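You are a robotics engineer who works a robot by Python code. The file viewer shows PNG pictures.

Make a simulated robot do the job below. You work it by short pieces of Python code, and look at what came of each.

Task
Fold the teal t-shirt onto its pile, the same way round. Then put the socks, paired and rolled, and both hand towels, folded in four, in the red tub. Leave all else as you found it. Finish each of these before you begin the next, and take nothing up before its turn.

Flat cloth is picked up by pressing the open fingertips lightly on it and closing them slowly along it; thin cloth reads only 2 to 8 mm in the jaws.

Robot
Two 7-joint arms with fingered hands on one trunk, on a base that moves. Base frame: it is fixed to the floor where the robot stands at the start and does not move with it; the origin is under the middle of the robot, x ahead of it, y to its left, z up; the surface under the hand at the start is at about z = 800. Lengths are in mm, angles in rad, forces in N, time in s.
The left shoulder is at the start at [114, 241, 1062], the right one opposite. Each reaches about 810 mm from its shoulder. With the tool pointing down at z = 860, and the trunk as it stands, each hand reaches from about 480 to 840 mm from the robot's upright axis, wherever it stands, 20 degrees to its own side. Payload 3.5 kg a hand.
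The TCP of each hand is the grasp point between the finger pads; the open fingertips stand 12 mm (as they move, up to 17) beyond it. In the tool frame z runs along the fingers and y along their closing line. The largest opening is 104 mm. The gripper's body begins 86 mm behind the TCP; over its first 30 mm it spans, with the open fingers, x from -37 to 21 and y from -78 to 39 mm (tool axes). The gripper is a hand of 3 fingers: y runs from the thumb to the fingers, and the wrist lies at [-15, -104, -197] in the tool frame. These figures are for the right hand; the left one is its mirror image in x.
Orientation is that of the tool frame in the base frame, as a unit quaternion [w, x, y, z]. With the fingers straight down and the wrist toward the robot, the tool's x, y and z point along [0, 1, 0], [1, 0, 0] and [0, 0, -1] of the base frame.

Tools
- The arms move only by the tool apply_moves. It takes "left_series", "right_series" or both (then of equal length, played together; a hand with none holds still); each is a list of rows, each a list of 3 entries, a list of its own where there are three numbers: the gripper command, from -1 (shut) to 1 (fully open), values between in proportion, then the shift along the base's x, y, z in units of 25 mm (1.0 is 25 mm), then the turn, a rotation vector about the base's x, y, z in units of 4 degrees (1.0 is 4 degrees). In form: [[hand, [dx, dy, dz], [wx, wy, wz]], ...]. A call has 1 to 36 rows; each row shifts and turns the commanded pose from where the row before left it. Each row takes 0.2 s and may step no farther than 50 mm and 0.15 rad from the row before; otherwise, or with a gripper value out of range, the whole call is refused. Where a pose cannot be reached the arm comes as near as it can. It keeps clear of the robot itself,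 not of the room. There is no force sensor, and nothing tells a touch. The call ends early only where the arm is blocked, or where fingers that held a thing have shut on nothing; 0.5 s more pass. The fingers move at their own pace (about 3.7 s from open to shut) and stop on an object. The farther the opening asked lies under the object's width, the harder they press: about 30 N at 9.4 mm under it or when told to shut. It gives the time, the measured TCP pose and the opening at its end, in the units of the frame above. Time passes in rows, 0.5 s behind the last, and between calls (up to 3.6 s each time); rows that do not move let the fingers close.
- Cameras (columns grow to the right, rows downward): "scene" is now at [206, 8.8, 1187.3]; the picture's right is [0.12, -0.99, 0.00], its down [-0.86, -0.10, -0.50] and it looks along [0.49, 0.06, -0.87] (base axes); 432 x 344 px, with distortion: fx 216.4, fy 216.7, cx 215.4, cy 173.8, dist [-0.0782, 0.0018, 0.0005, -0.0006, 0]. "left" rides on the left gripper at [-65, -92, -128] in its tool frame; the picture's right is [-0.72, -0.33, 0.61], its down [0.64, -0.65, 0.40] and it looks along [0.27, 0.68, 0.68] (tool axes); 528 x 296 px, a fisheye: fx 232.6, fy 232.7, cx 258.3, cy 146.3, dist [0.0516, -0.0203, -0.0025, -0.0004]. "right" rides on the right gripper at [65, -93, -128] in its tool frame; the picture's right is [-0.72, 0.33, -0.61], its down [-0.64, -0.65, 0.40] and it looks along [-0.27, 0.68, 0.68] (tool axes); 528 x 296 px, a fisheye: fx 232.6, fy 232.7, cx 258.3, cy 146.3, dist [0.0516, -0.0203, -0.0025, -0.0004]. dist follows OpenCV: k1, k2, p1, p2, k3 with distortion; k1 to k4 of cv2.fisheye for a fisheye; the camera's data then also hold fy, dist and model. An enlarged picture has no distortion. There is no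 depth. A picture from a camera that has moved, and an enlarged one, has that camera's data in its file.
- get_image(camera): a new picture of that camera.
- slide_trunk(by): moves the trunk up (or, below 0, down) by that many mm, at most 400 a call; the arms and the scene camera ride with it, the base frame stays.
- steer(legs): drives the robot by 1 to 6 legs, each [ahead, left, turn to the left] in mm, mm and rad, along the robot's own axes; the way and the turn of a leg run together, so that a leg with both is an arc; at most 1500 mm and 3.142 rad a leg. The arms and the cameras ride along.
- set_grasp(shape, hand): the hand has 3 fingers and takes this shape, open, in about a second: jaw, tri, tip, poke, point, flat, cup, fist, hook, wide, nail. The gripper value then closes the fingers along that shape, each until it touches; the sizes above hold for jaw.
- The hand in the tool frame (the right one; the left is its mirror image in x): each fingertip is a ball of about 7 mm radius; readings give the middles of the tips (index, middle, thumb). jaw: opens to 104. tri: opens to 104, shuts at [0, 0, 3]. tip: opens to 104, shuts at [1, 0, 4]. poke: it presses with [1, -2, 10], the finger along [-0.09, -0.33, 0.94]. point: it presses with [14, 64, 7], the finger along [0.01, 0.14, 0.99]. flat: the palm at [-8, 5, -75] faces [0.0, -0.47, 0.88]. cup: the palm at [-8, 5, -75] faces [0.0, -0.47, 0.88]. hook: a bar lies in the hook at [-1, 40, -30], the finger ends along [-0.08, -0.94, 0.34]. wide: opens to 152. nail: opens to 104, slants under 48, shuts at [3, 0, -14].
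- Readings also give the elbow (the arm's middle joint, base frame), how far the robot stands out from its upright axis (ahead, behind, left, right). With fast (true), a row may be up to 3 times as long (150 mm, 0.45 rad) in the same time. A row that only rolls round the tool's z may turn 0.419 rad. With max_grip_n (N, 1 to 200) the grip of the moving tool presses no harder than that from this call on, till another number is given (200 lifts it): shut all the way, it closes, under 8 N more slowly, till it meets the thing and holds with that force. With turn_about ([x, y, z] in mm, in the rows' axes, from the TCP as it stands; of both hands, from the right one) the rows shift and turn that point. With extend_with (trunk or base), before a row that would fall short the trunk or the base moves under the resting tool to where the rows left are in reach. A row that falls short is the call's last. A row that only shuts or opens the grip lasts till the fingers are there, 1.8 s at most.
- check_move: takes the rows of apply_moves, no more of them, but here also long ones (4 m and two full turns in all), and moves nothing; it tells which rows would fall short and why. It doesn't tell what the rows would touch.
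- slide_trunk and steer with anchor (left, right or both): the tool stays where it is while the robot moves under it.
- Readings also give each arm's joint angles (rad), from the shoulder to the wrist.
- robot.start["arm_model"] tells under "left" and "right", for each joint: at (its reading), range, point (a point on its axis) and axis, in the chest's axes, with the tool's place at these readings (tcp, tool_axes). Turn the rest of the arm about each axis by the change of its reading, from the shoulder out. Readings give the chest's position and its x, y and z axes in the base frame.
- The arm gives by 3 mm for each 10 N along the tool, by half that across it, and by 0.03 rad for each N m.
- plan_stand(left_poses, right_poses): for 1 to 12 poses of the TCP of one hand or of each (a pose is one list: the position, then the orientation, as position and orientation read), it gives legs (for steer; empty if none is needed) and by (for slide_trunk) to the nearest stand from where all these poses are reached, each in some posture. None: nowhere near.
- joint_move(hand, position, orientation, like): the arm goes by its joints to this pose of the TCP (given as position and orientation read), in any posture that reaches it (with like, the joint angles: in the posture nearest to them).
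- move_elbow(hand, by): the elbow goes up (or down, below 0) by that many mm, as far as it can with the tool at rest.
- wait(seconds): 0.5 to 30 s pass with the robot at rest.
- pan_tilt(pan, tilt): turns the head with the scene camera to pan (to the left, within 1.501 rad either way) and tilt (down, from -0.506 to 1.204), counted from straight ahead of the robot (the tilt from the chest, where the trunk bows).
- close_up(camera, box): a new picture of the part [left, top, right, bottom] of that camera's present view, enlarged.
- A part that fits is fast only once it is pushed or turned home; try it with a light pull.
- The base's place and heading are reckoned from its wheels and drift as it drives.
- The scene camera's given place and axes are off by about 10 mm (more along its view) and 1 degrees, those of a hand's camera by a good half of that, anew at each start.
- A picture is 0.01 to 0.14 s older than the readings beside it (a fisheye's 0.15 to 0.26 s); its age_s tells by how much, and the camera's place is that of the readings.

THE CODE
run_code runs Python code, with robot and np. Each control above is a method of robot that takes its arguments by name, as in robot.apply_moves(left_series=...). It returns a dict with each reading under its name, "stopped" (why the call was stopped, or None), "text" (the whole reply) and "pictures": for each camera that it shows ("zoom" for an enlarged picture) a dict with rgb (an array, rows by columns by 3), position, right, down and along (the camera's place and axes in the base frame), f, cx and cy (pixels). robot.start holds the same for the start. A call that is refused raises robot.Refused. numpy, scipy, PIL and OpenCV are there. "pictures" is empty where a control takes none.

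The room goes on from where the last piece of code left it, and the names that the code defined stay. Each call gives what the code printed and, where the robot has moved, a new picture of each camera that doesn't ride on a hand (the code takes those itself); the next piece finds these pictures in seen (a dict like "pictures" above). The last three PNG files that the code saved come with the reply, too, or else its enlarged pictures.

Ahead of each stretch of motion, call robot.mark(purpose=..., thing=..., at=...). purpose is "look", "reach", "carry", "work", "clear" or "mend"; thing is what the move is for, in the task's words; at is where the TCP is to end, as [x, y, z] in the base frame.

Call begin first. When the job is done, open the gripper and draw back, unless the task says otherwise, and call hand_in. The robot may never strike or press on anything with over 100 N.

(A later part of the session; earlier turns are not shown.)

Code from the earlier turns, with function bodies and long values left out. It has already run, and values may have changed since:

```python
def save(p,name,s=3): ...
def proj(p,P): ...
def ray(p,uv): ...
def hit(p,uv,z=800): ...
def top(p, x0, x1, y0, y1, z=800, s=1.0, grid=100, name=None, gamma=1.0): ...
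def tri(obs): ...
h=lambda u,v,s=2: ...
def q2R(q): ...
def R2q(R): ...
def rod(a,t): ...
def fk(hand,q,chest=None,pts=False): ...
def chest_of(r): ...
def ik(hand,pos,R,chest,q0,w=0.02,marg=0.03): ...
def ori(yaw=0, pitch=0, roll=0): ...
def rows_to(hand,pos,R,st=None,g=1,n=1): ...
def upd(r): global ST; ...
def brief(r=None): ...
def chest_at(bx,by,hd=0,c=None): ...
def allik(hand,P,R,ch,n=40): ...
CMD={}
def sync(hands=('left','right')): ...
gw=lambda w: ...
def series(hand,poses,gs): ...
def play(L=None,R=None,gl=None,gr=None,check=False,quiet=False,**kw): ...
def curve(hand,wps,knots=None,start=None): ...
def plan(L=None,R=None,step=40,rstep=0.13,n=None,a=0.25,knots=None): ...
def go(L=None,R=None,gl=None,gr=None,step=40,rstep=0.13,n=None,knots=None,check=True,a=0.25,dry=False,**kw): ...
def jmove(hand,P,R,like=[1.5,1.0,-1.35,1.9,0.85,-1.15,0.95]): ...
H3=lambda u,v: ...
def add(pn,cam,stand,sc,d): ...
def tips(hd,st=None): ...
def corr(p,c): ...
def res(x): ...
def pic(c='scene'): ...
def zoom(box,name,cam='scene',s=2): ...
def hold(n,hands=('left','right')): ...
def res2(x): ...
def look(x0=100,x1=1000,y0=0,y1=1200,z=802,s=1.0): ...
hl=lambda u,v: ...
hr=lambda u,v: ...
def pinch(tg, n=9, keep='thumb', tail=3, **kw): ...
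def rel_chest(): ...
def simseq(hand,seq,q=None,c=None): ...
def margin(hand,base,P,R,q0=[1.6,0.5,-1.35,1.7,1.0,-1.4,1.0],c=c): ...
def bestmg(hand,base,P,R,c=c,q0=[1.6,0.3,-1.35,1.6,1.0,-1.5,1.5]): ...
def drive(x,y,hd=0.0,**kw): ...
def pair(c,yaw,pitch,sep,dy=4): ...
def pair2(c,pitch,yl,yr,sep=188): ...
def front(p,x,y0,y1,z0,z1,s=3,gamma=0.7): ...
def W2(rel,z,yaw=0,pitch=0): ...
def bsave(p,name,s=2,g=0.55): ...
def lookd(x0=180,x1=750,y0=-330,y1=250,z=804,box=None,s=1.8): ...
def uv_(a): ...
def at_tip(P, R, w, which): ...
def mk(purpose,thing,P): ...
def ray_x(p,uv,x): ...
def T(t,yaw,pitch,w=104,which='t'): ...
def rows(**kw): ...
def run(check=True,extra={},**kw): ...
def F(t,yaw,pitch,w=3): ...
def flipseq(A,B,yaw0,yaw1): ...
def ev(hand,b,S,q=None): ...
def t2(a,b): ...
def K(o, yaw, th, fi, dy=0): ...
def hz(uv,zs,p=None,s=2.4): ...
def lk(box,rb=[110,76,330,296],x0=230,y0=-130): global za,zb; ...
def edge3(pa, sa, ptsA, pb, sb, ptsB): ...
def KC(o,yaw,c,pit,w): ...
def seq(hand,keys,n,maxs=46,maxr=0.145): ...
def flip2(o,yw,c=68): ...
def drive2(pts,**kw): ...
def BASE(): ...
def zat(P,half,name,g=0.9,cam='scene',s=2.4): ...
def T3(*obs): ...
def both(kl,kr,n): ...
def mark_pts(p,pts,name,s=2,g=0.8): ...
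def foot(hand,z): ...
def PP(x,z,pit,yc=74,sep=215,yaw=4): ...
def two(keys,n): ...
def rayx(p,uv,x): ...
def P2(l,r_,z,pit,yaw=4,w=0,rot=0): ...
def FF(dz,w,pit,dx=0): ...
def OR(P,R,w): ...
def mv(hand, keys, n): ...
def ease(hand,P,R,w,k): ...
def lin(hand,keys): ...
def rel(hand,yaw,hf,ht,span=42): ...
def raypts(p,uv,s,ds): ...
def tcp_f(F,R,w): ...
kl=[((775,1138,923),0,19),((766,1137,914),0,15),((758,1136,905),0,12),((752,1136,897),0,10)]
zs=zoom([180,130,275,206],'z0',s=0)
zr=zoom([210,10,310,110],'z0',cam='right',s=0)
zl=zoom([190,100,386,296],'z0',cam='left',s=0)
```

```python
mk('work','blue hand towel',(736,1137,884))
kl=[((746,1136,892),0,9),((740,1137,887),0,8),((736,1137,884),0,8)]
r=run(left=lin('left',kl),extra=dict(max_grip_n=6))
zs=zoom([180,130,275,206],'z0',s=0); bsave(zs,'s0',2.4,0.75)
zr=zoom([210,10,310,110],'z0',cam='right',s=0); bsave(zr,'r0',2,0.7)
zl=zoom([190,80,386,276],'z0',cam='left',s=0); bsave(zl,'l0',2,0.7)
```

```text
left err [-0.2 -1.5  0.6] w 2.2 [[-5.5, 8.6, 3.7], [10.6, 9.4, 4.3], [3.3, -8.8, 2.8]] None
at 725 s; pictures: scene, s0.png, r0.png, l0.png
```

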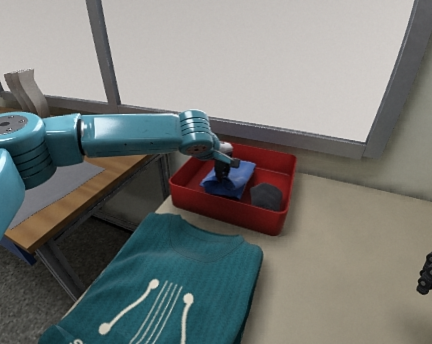

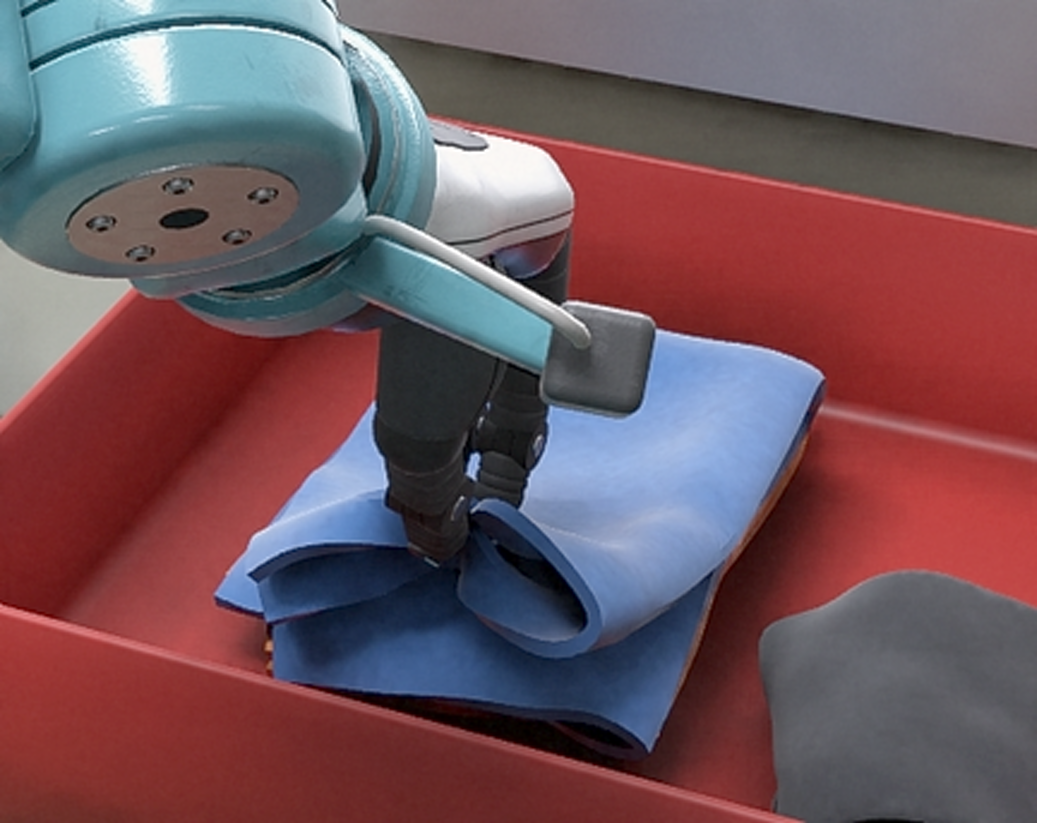

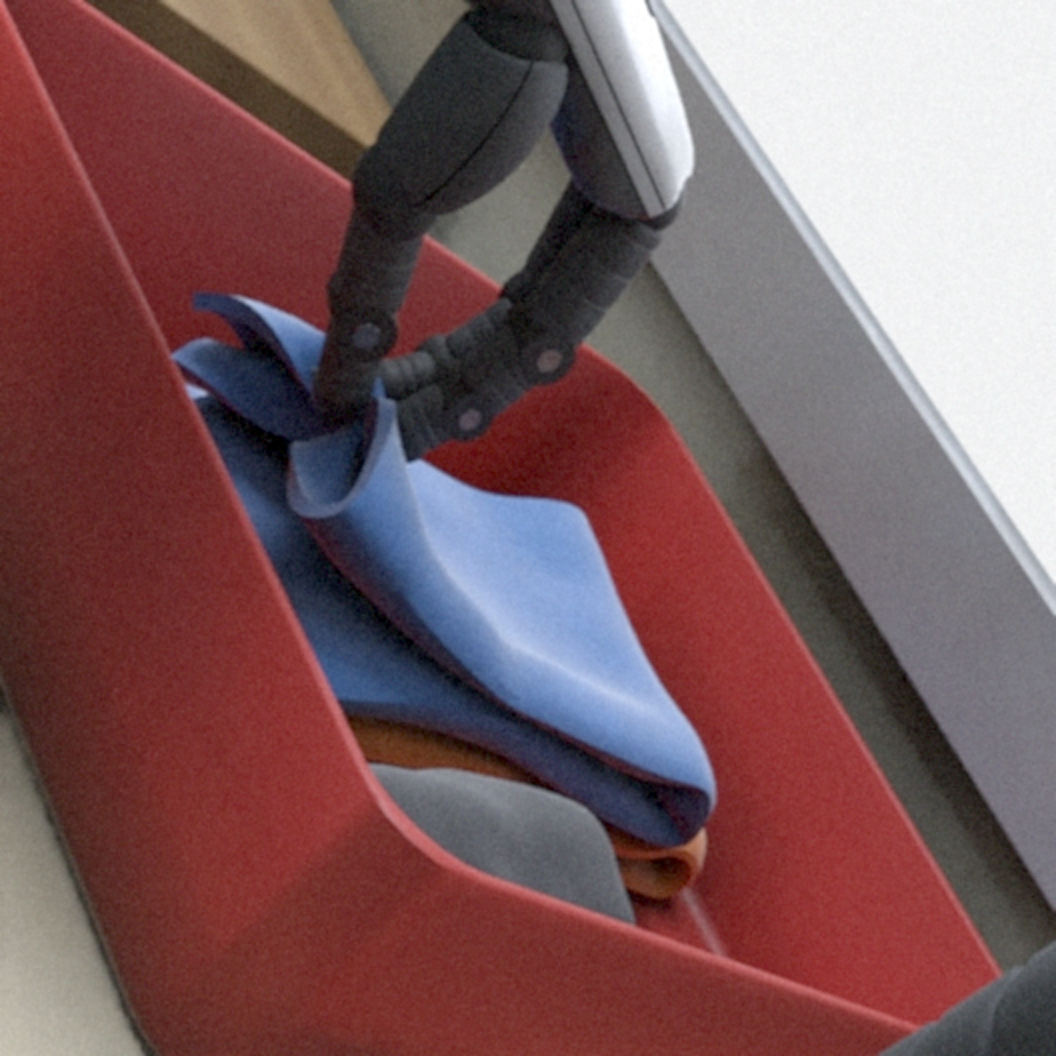

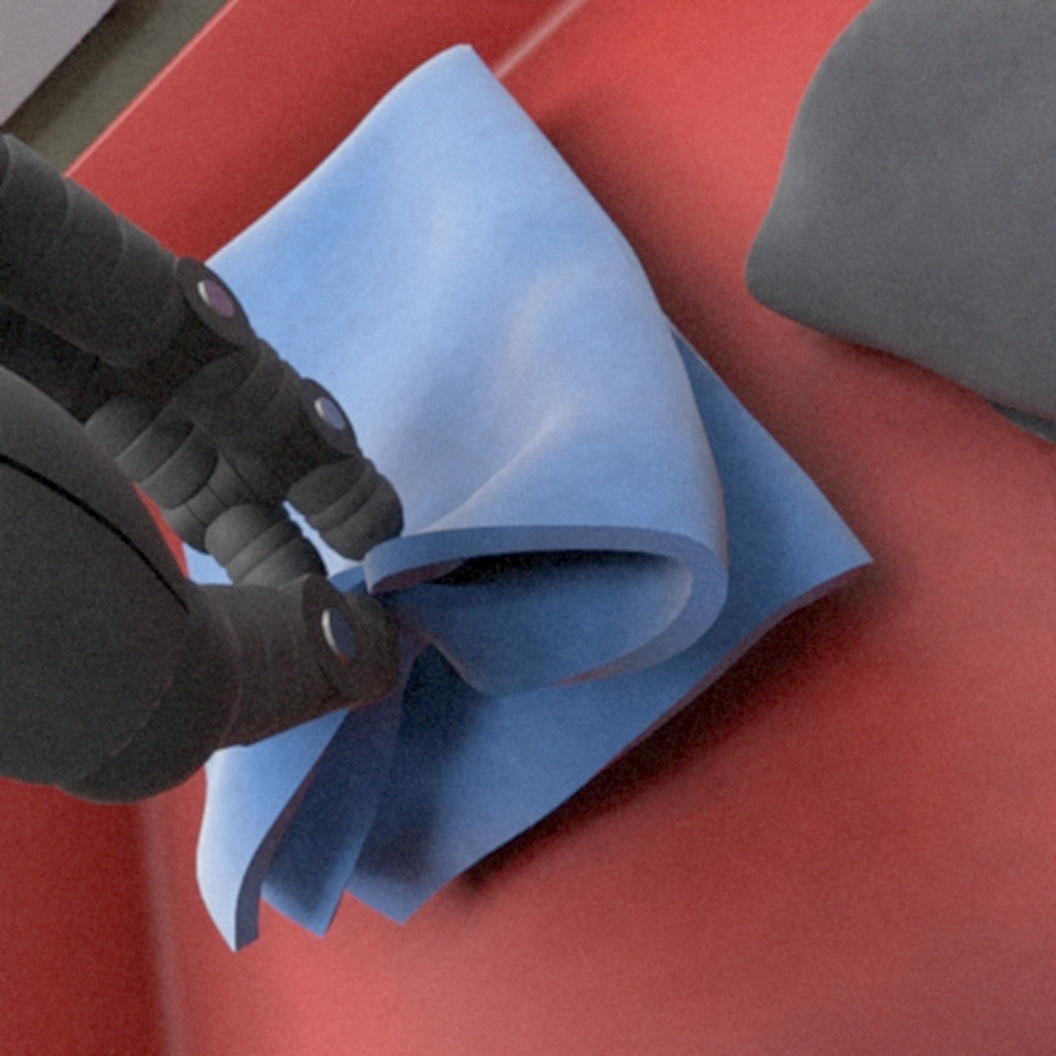

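```python
T3((zs,2.4,(250,573)),(zl,2,(237,950)))
T3((zs,2.4,(267,620)),(zl,2,(322,935)))
T3((zs,2.4,(278,680)),(zl,2,(403,922)))
print(tips('left'))
a=rel('left',0,82,79,44); print(a)
mk('clear','blue hand towel',(715,1137,965))
r=run(left=seq('left',[a,((a[0][0]-1,a[0][1],a[0][2]+18),0,6,32,'t'),((712,1137,965),0,10,34,'c')],[5,2,3]))
zs=zoom([180,130,275,206],'z0',s=0); bsave(zs,'s0',2.4,0.75)
zr=zoom([210,10,310,110],'z0',cam='right',s=0); bsave(zr,'r0',2,0.7)
zl=zoom([220,80,436,296],'z0',cam='left',s=0); bsave(zl,'l0',2,0.7)
```

```text
[ 710.3 1184.5  864.2] [0.2 0.2]
[ 713.8 1181.4  846.8] [0.3 0.3]
[ 720.3 1181.8  821. ] [0. 0.]
[[ 744.8385297  1129.9994482   882.16096109]
 [ 745.69654666 1146.09817367  881.60883317]
 [ 727.47354568 1138.77337115  880.58438052]]
([np.float64(701.2675381810257), np.float64(1137.0), 879], 0, np.float64(5.194428907734806), np.float64(29.10215414239989), 't')
   left err [-0.7 -0.9  0.6] w 33.8 [[-6.6, 23.7, 3.9], [11.4, 23.5, 3.6], [-0.4, -25.0, 2.8]] None
at 728 s; pictures: scene, s0.png, r0.png, l0.png
```

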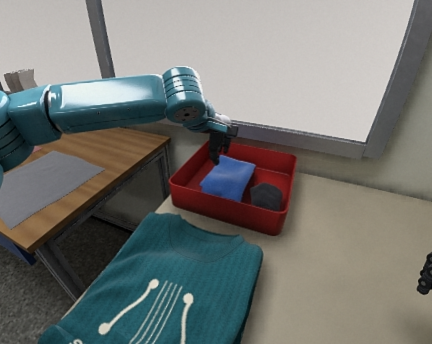

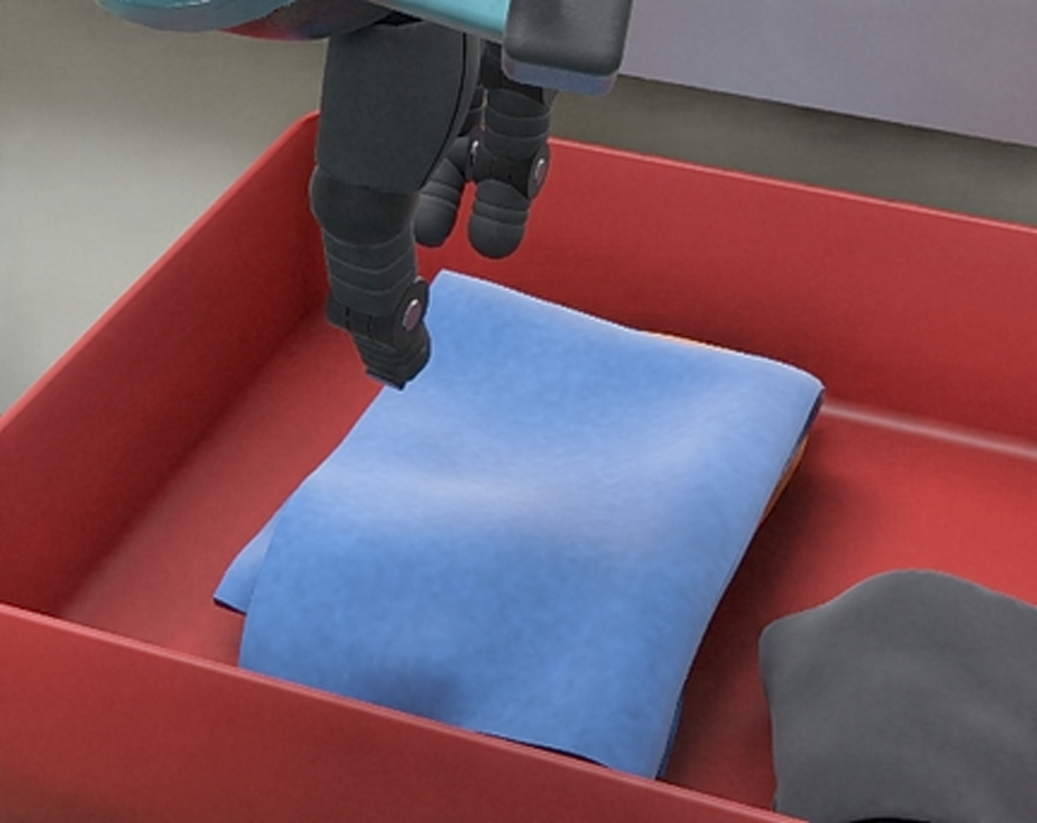

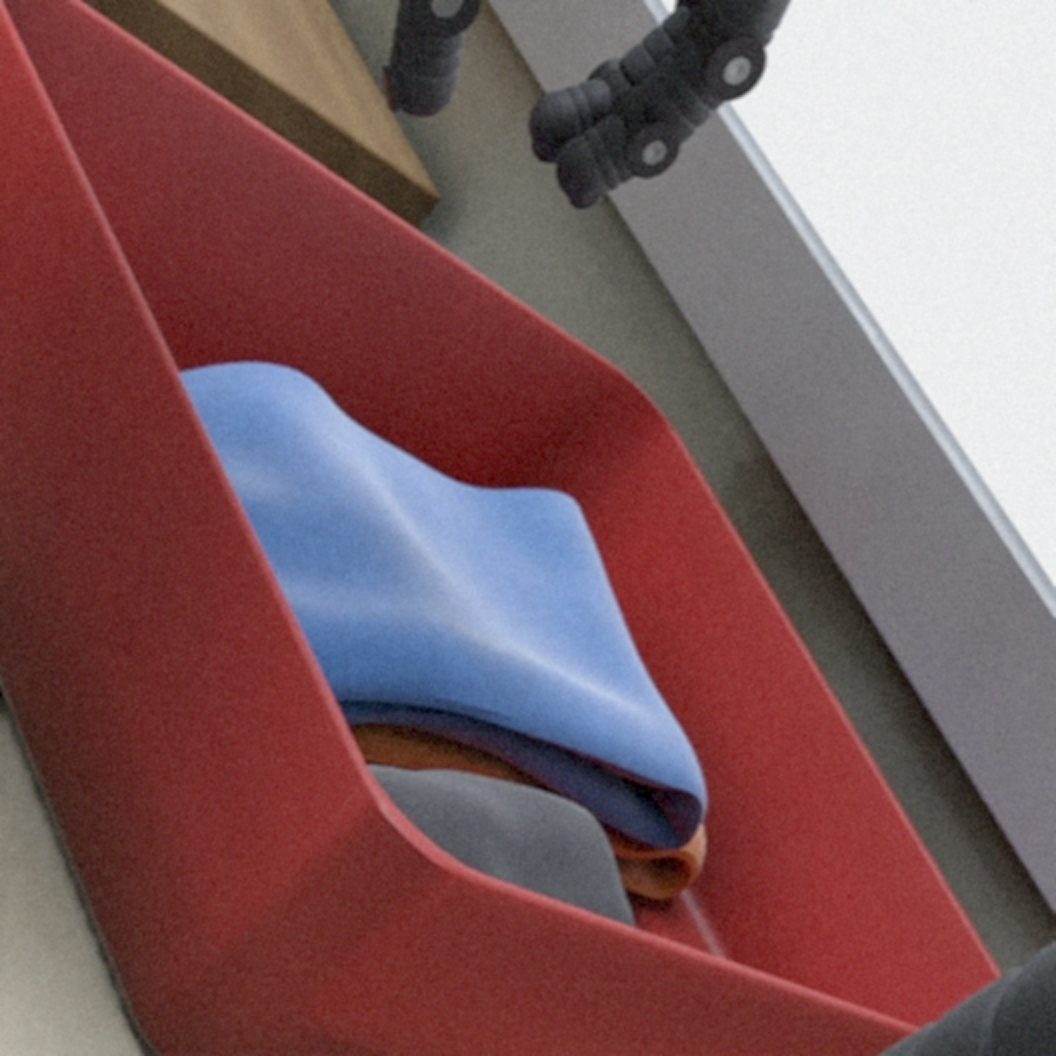

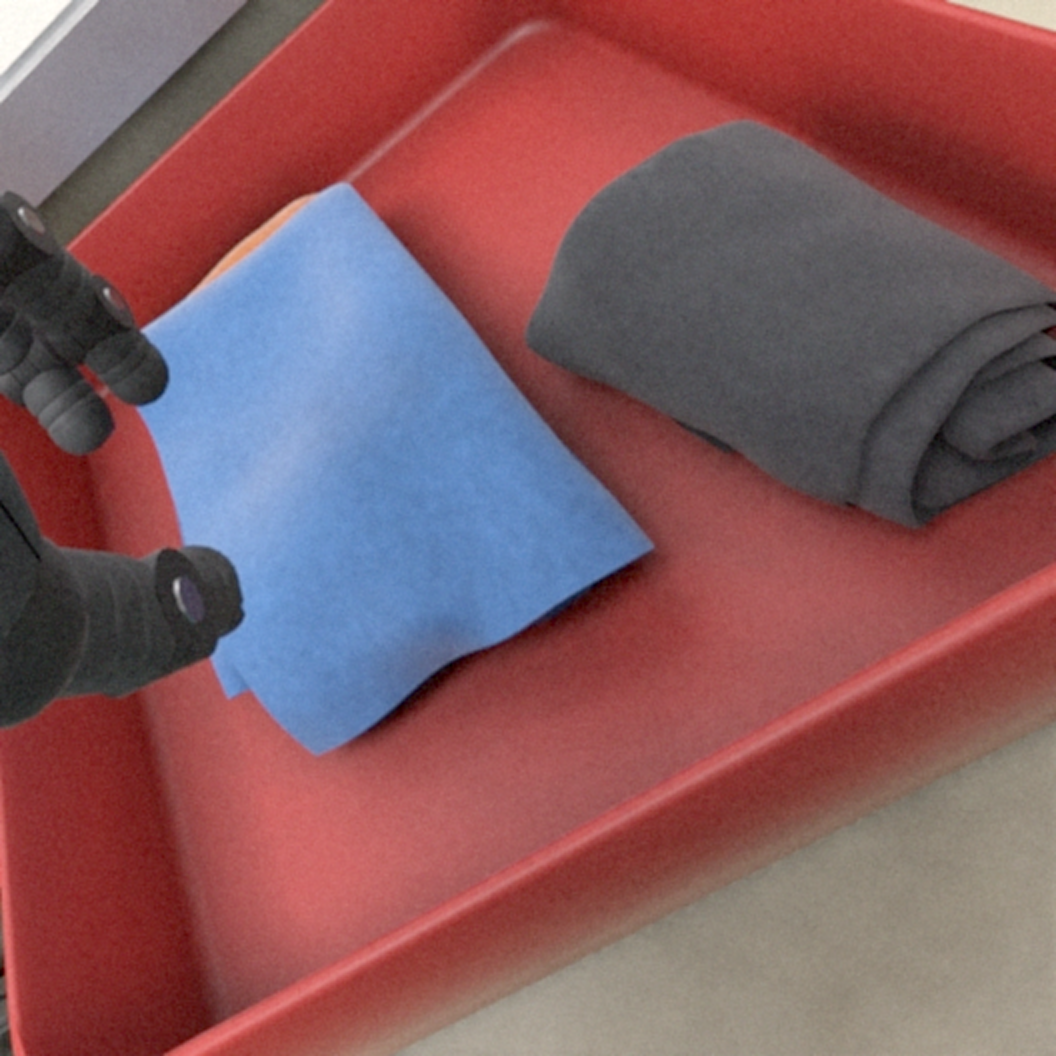

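```python
print(hit(zl,np.array([[320,755],[653,548],[228,697]])/2,828).round(0))
mk('clear','blue hand towel',(520,1200,1110))
Pr=CMD['right'][0]
r=run(left=seq('left',[((660,1150,1020),0,14,60,'c'),((520,1200,1110),-10,18,104,'c')],[4,7]),right=seq('right',[(tuple(Pr),45,12,60,'c'),(tuple(Pr),45,12,104,'c')],[4,7]))
brief()
p=pic('scene'); bsave(p,'s1',2.4,0.8)
zs=zoom([160,125,305,241],'z0',s=0); bsave(zs,'s0',2.4,0.75)
pl=pic('left'); bsave(pl,'l0',2,0.8)
```

```text
[[ 711. 1188.  828.]
 [ 711. 1074.  828.]
 [ 742. 1213.  828.]]
   left err [-0.1 -0.9  0.1] w 98.0 [[-6.2, 57.1, 3.4], [11.1, 58.6, 4.0], [0.1, -59.1, 1.6]] None
   right err [ 0.  -0.1 -0.2] w 101.0 [[7.2, 57.8, 3.1], [-11.4, 57.2, 4.4], [-0.5, -59.2, 0.7]] None
t 730.4 stopped None base [30.4, 934.9, 0.001] chest [128.0, 931.7, 1065.9] trunk [-160.0, 594.0]
  left [519.9, 1199.1, 1110.1] [0.123, 0.757, 0.633, 0.101] w 98.0 q [2.513, 1.281, -1.48, 2.238, 1.482, -1.358, 0.846] elb [234.0, 1453.0, 1133.0]
  right [481.2, 730.4, 959.2] [0.041, 0.382, 0.918, 0.095] w 101.0 q [1.752, 1.386, -1.175, 2.407, 1.553, -0.965, 0.307] elb [230.0, 400.0, 1064.0]
at 730 s; pictures: scene, s1.png, s0.png, l0.png
```

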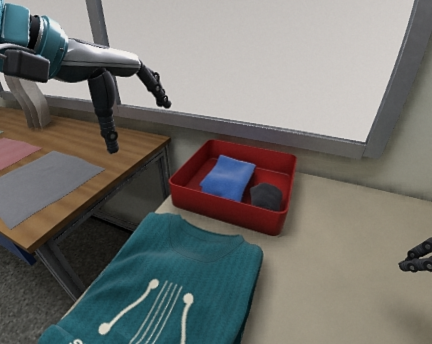

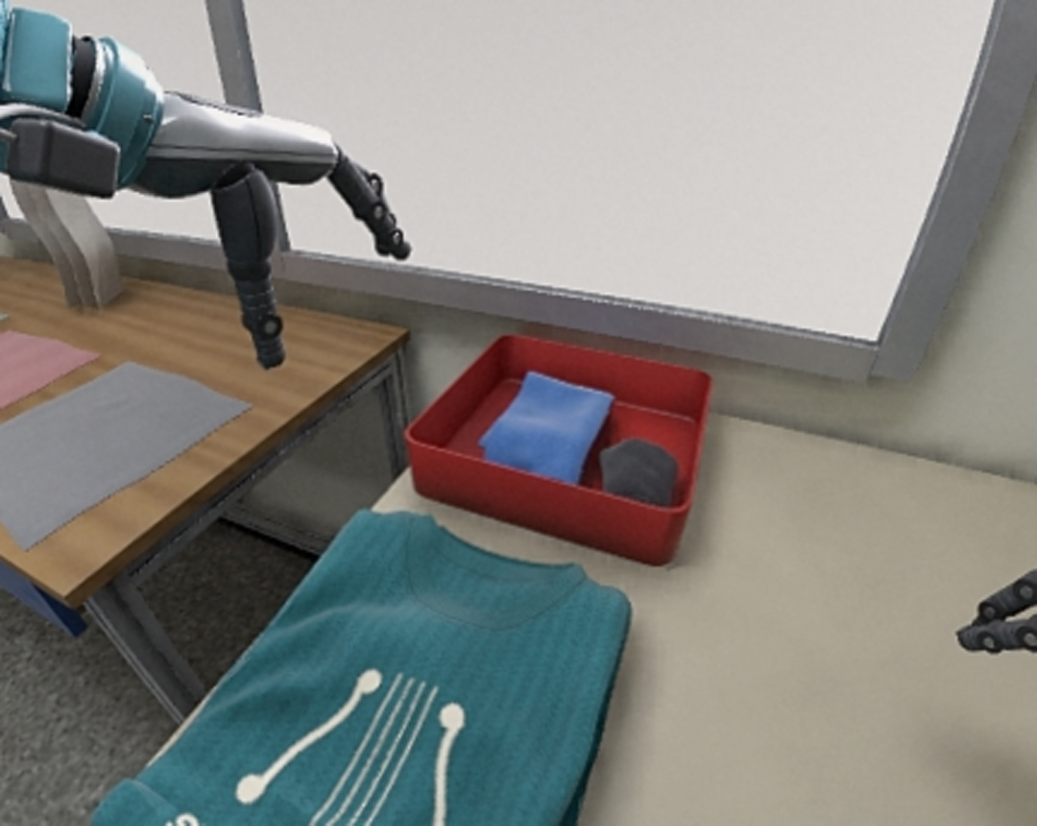

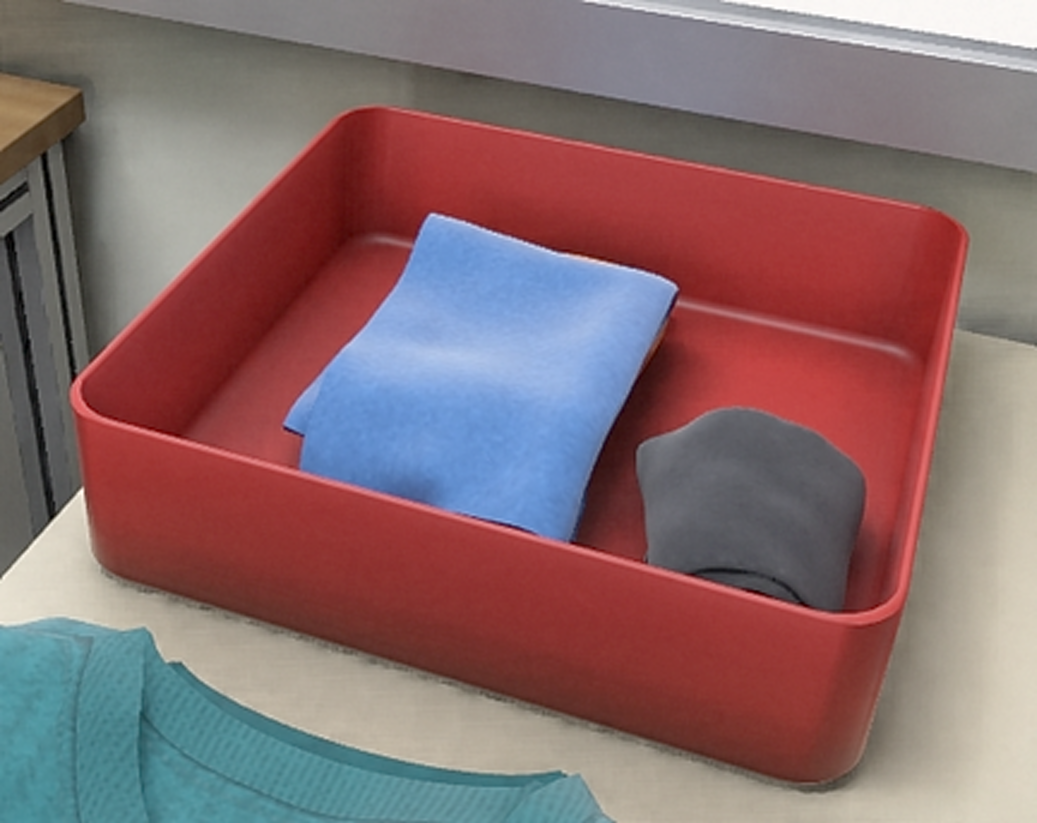

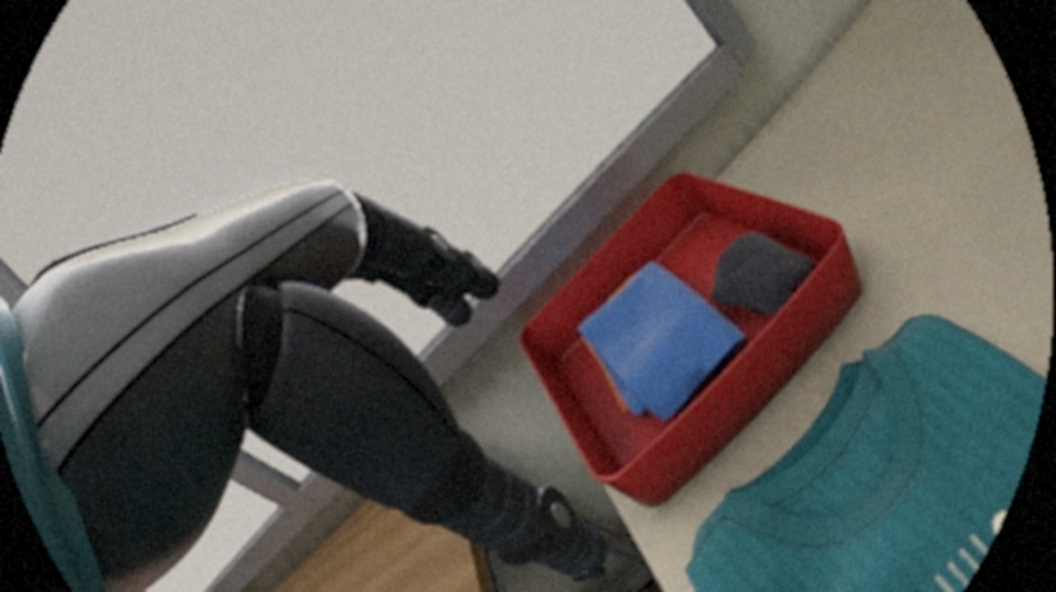

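```python
zl=zoom([280,115,390,225],'z0',cam='left',s=0); bsave(zl,'l0',2,0.65)
pr=pic('right'); bsave(pr,'r0',2,0.8)
zs=zoom([30,170,280,344],'z0',s=0); bsave(zs,'s0',2.4,0.8)
```

```text
at 730 s; pictures: l0.png, r0.png, s0.png
```

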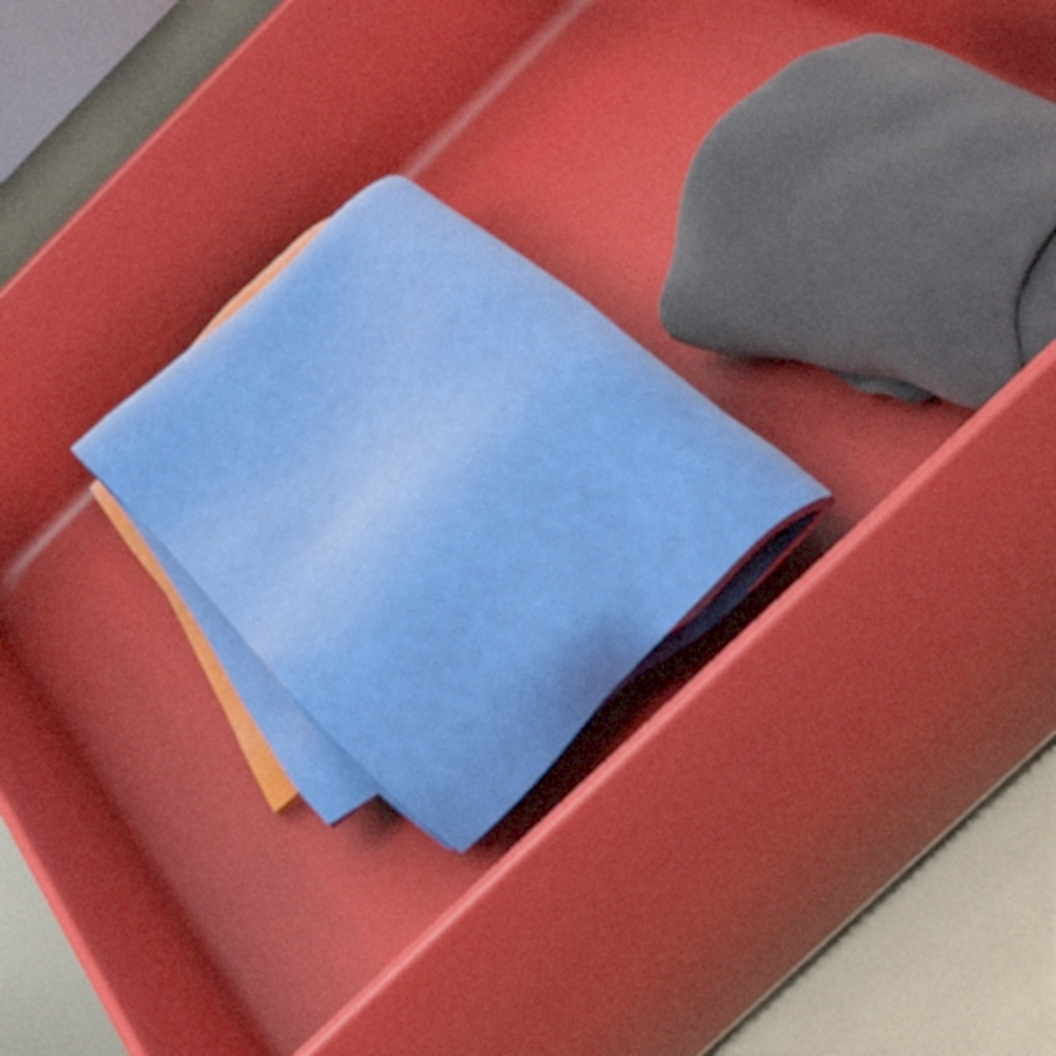

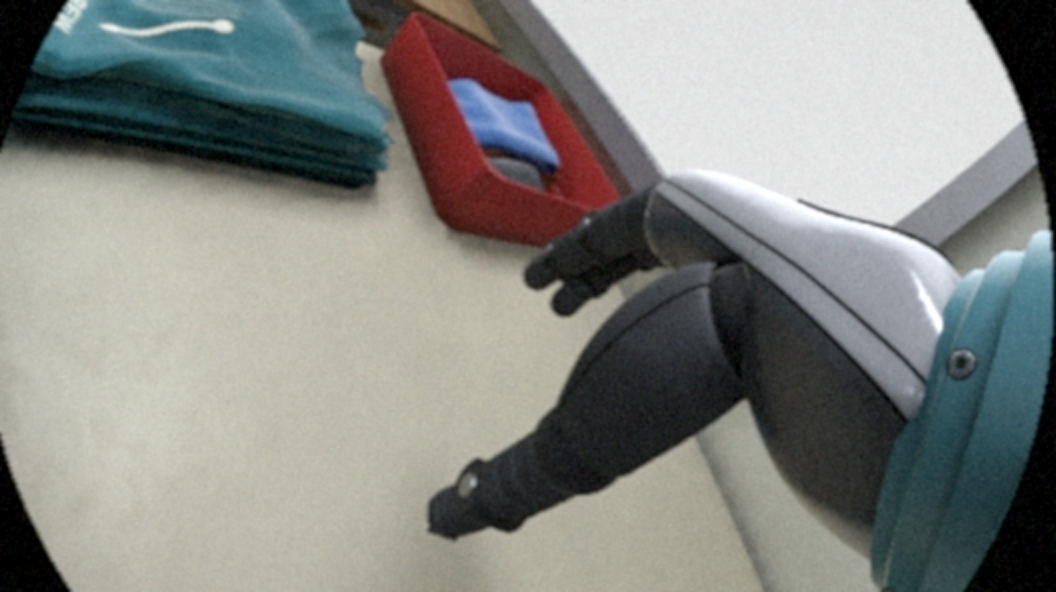

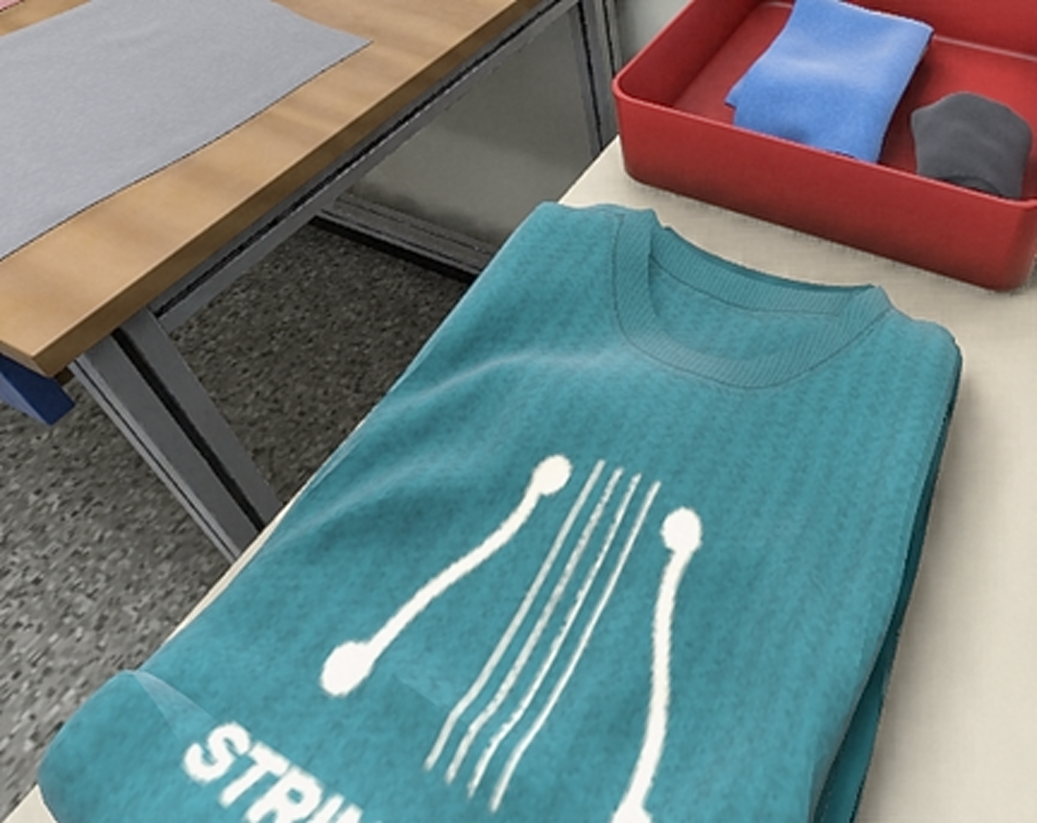

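Request:
hand_in()

```text
Handed in.
```

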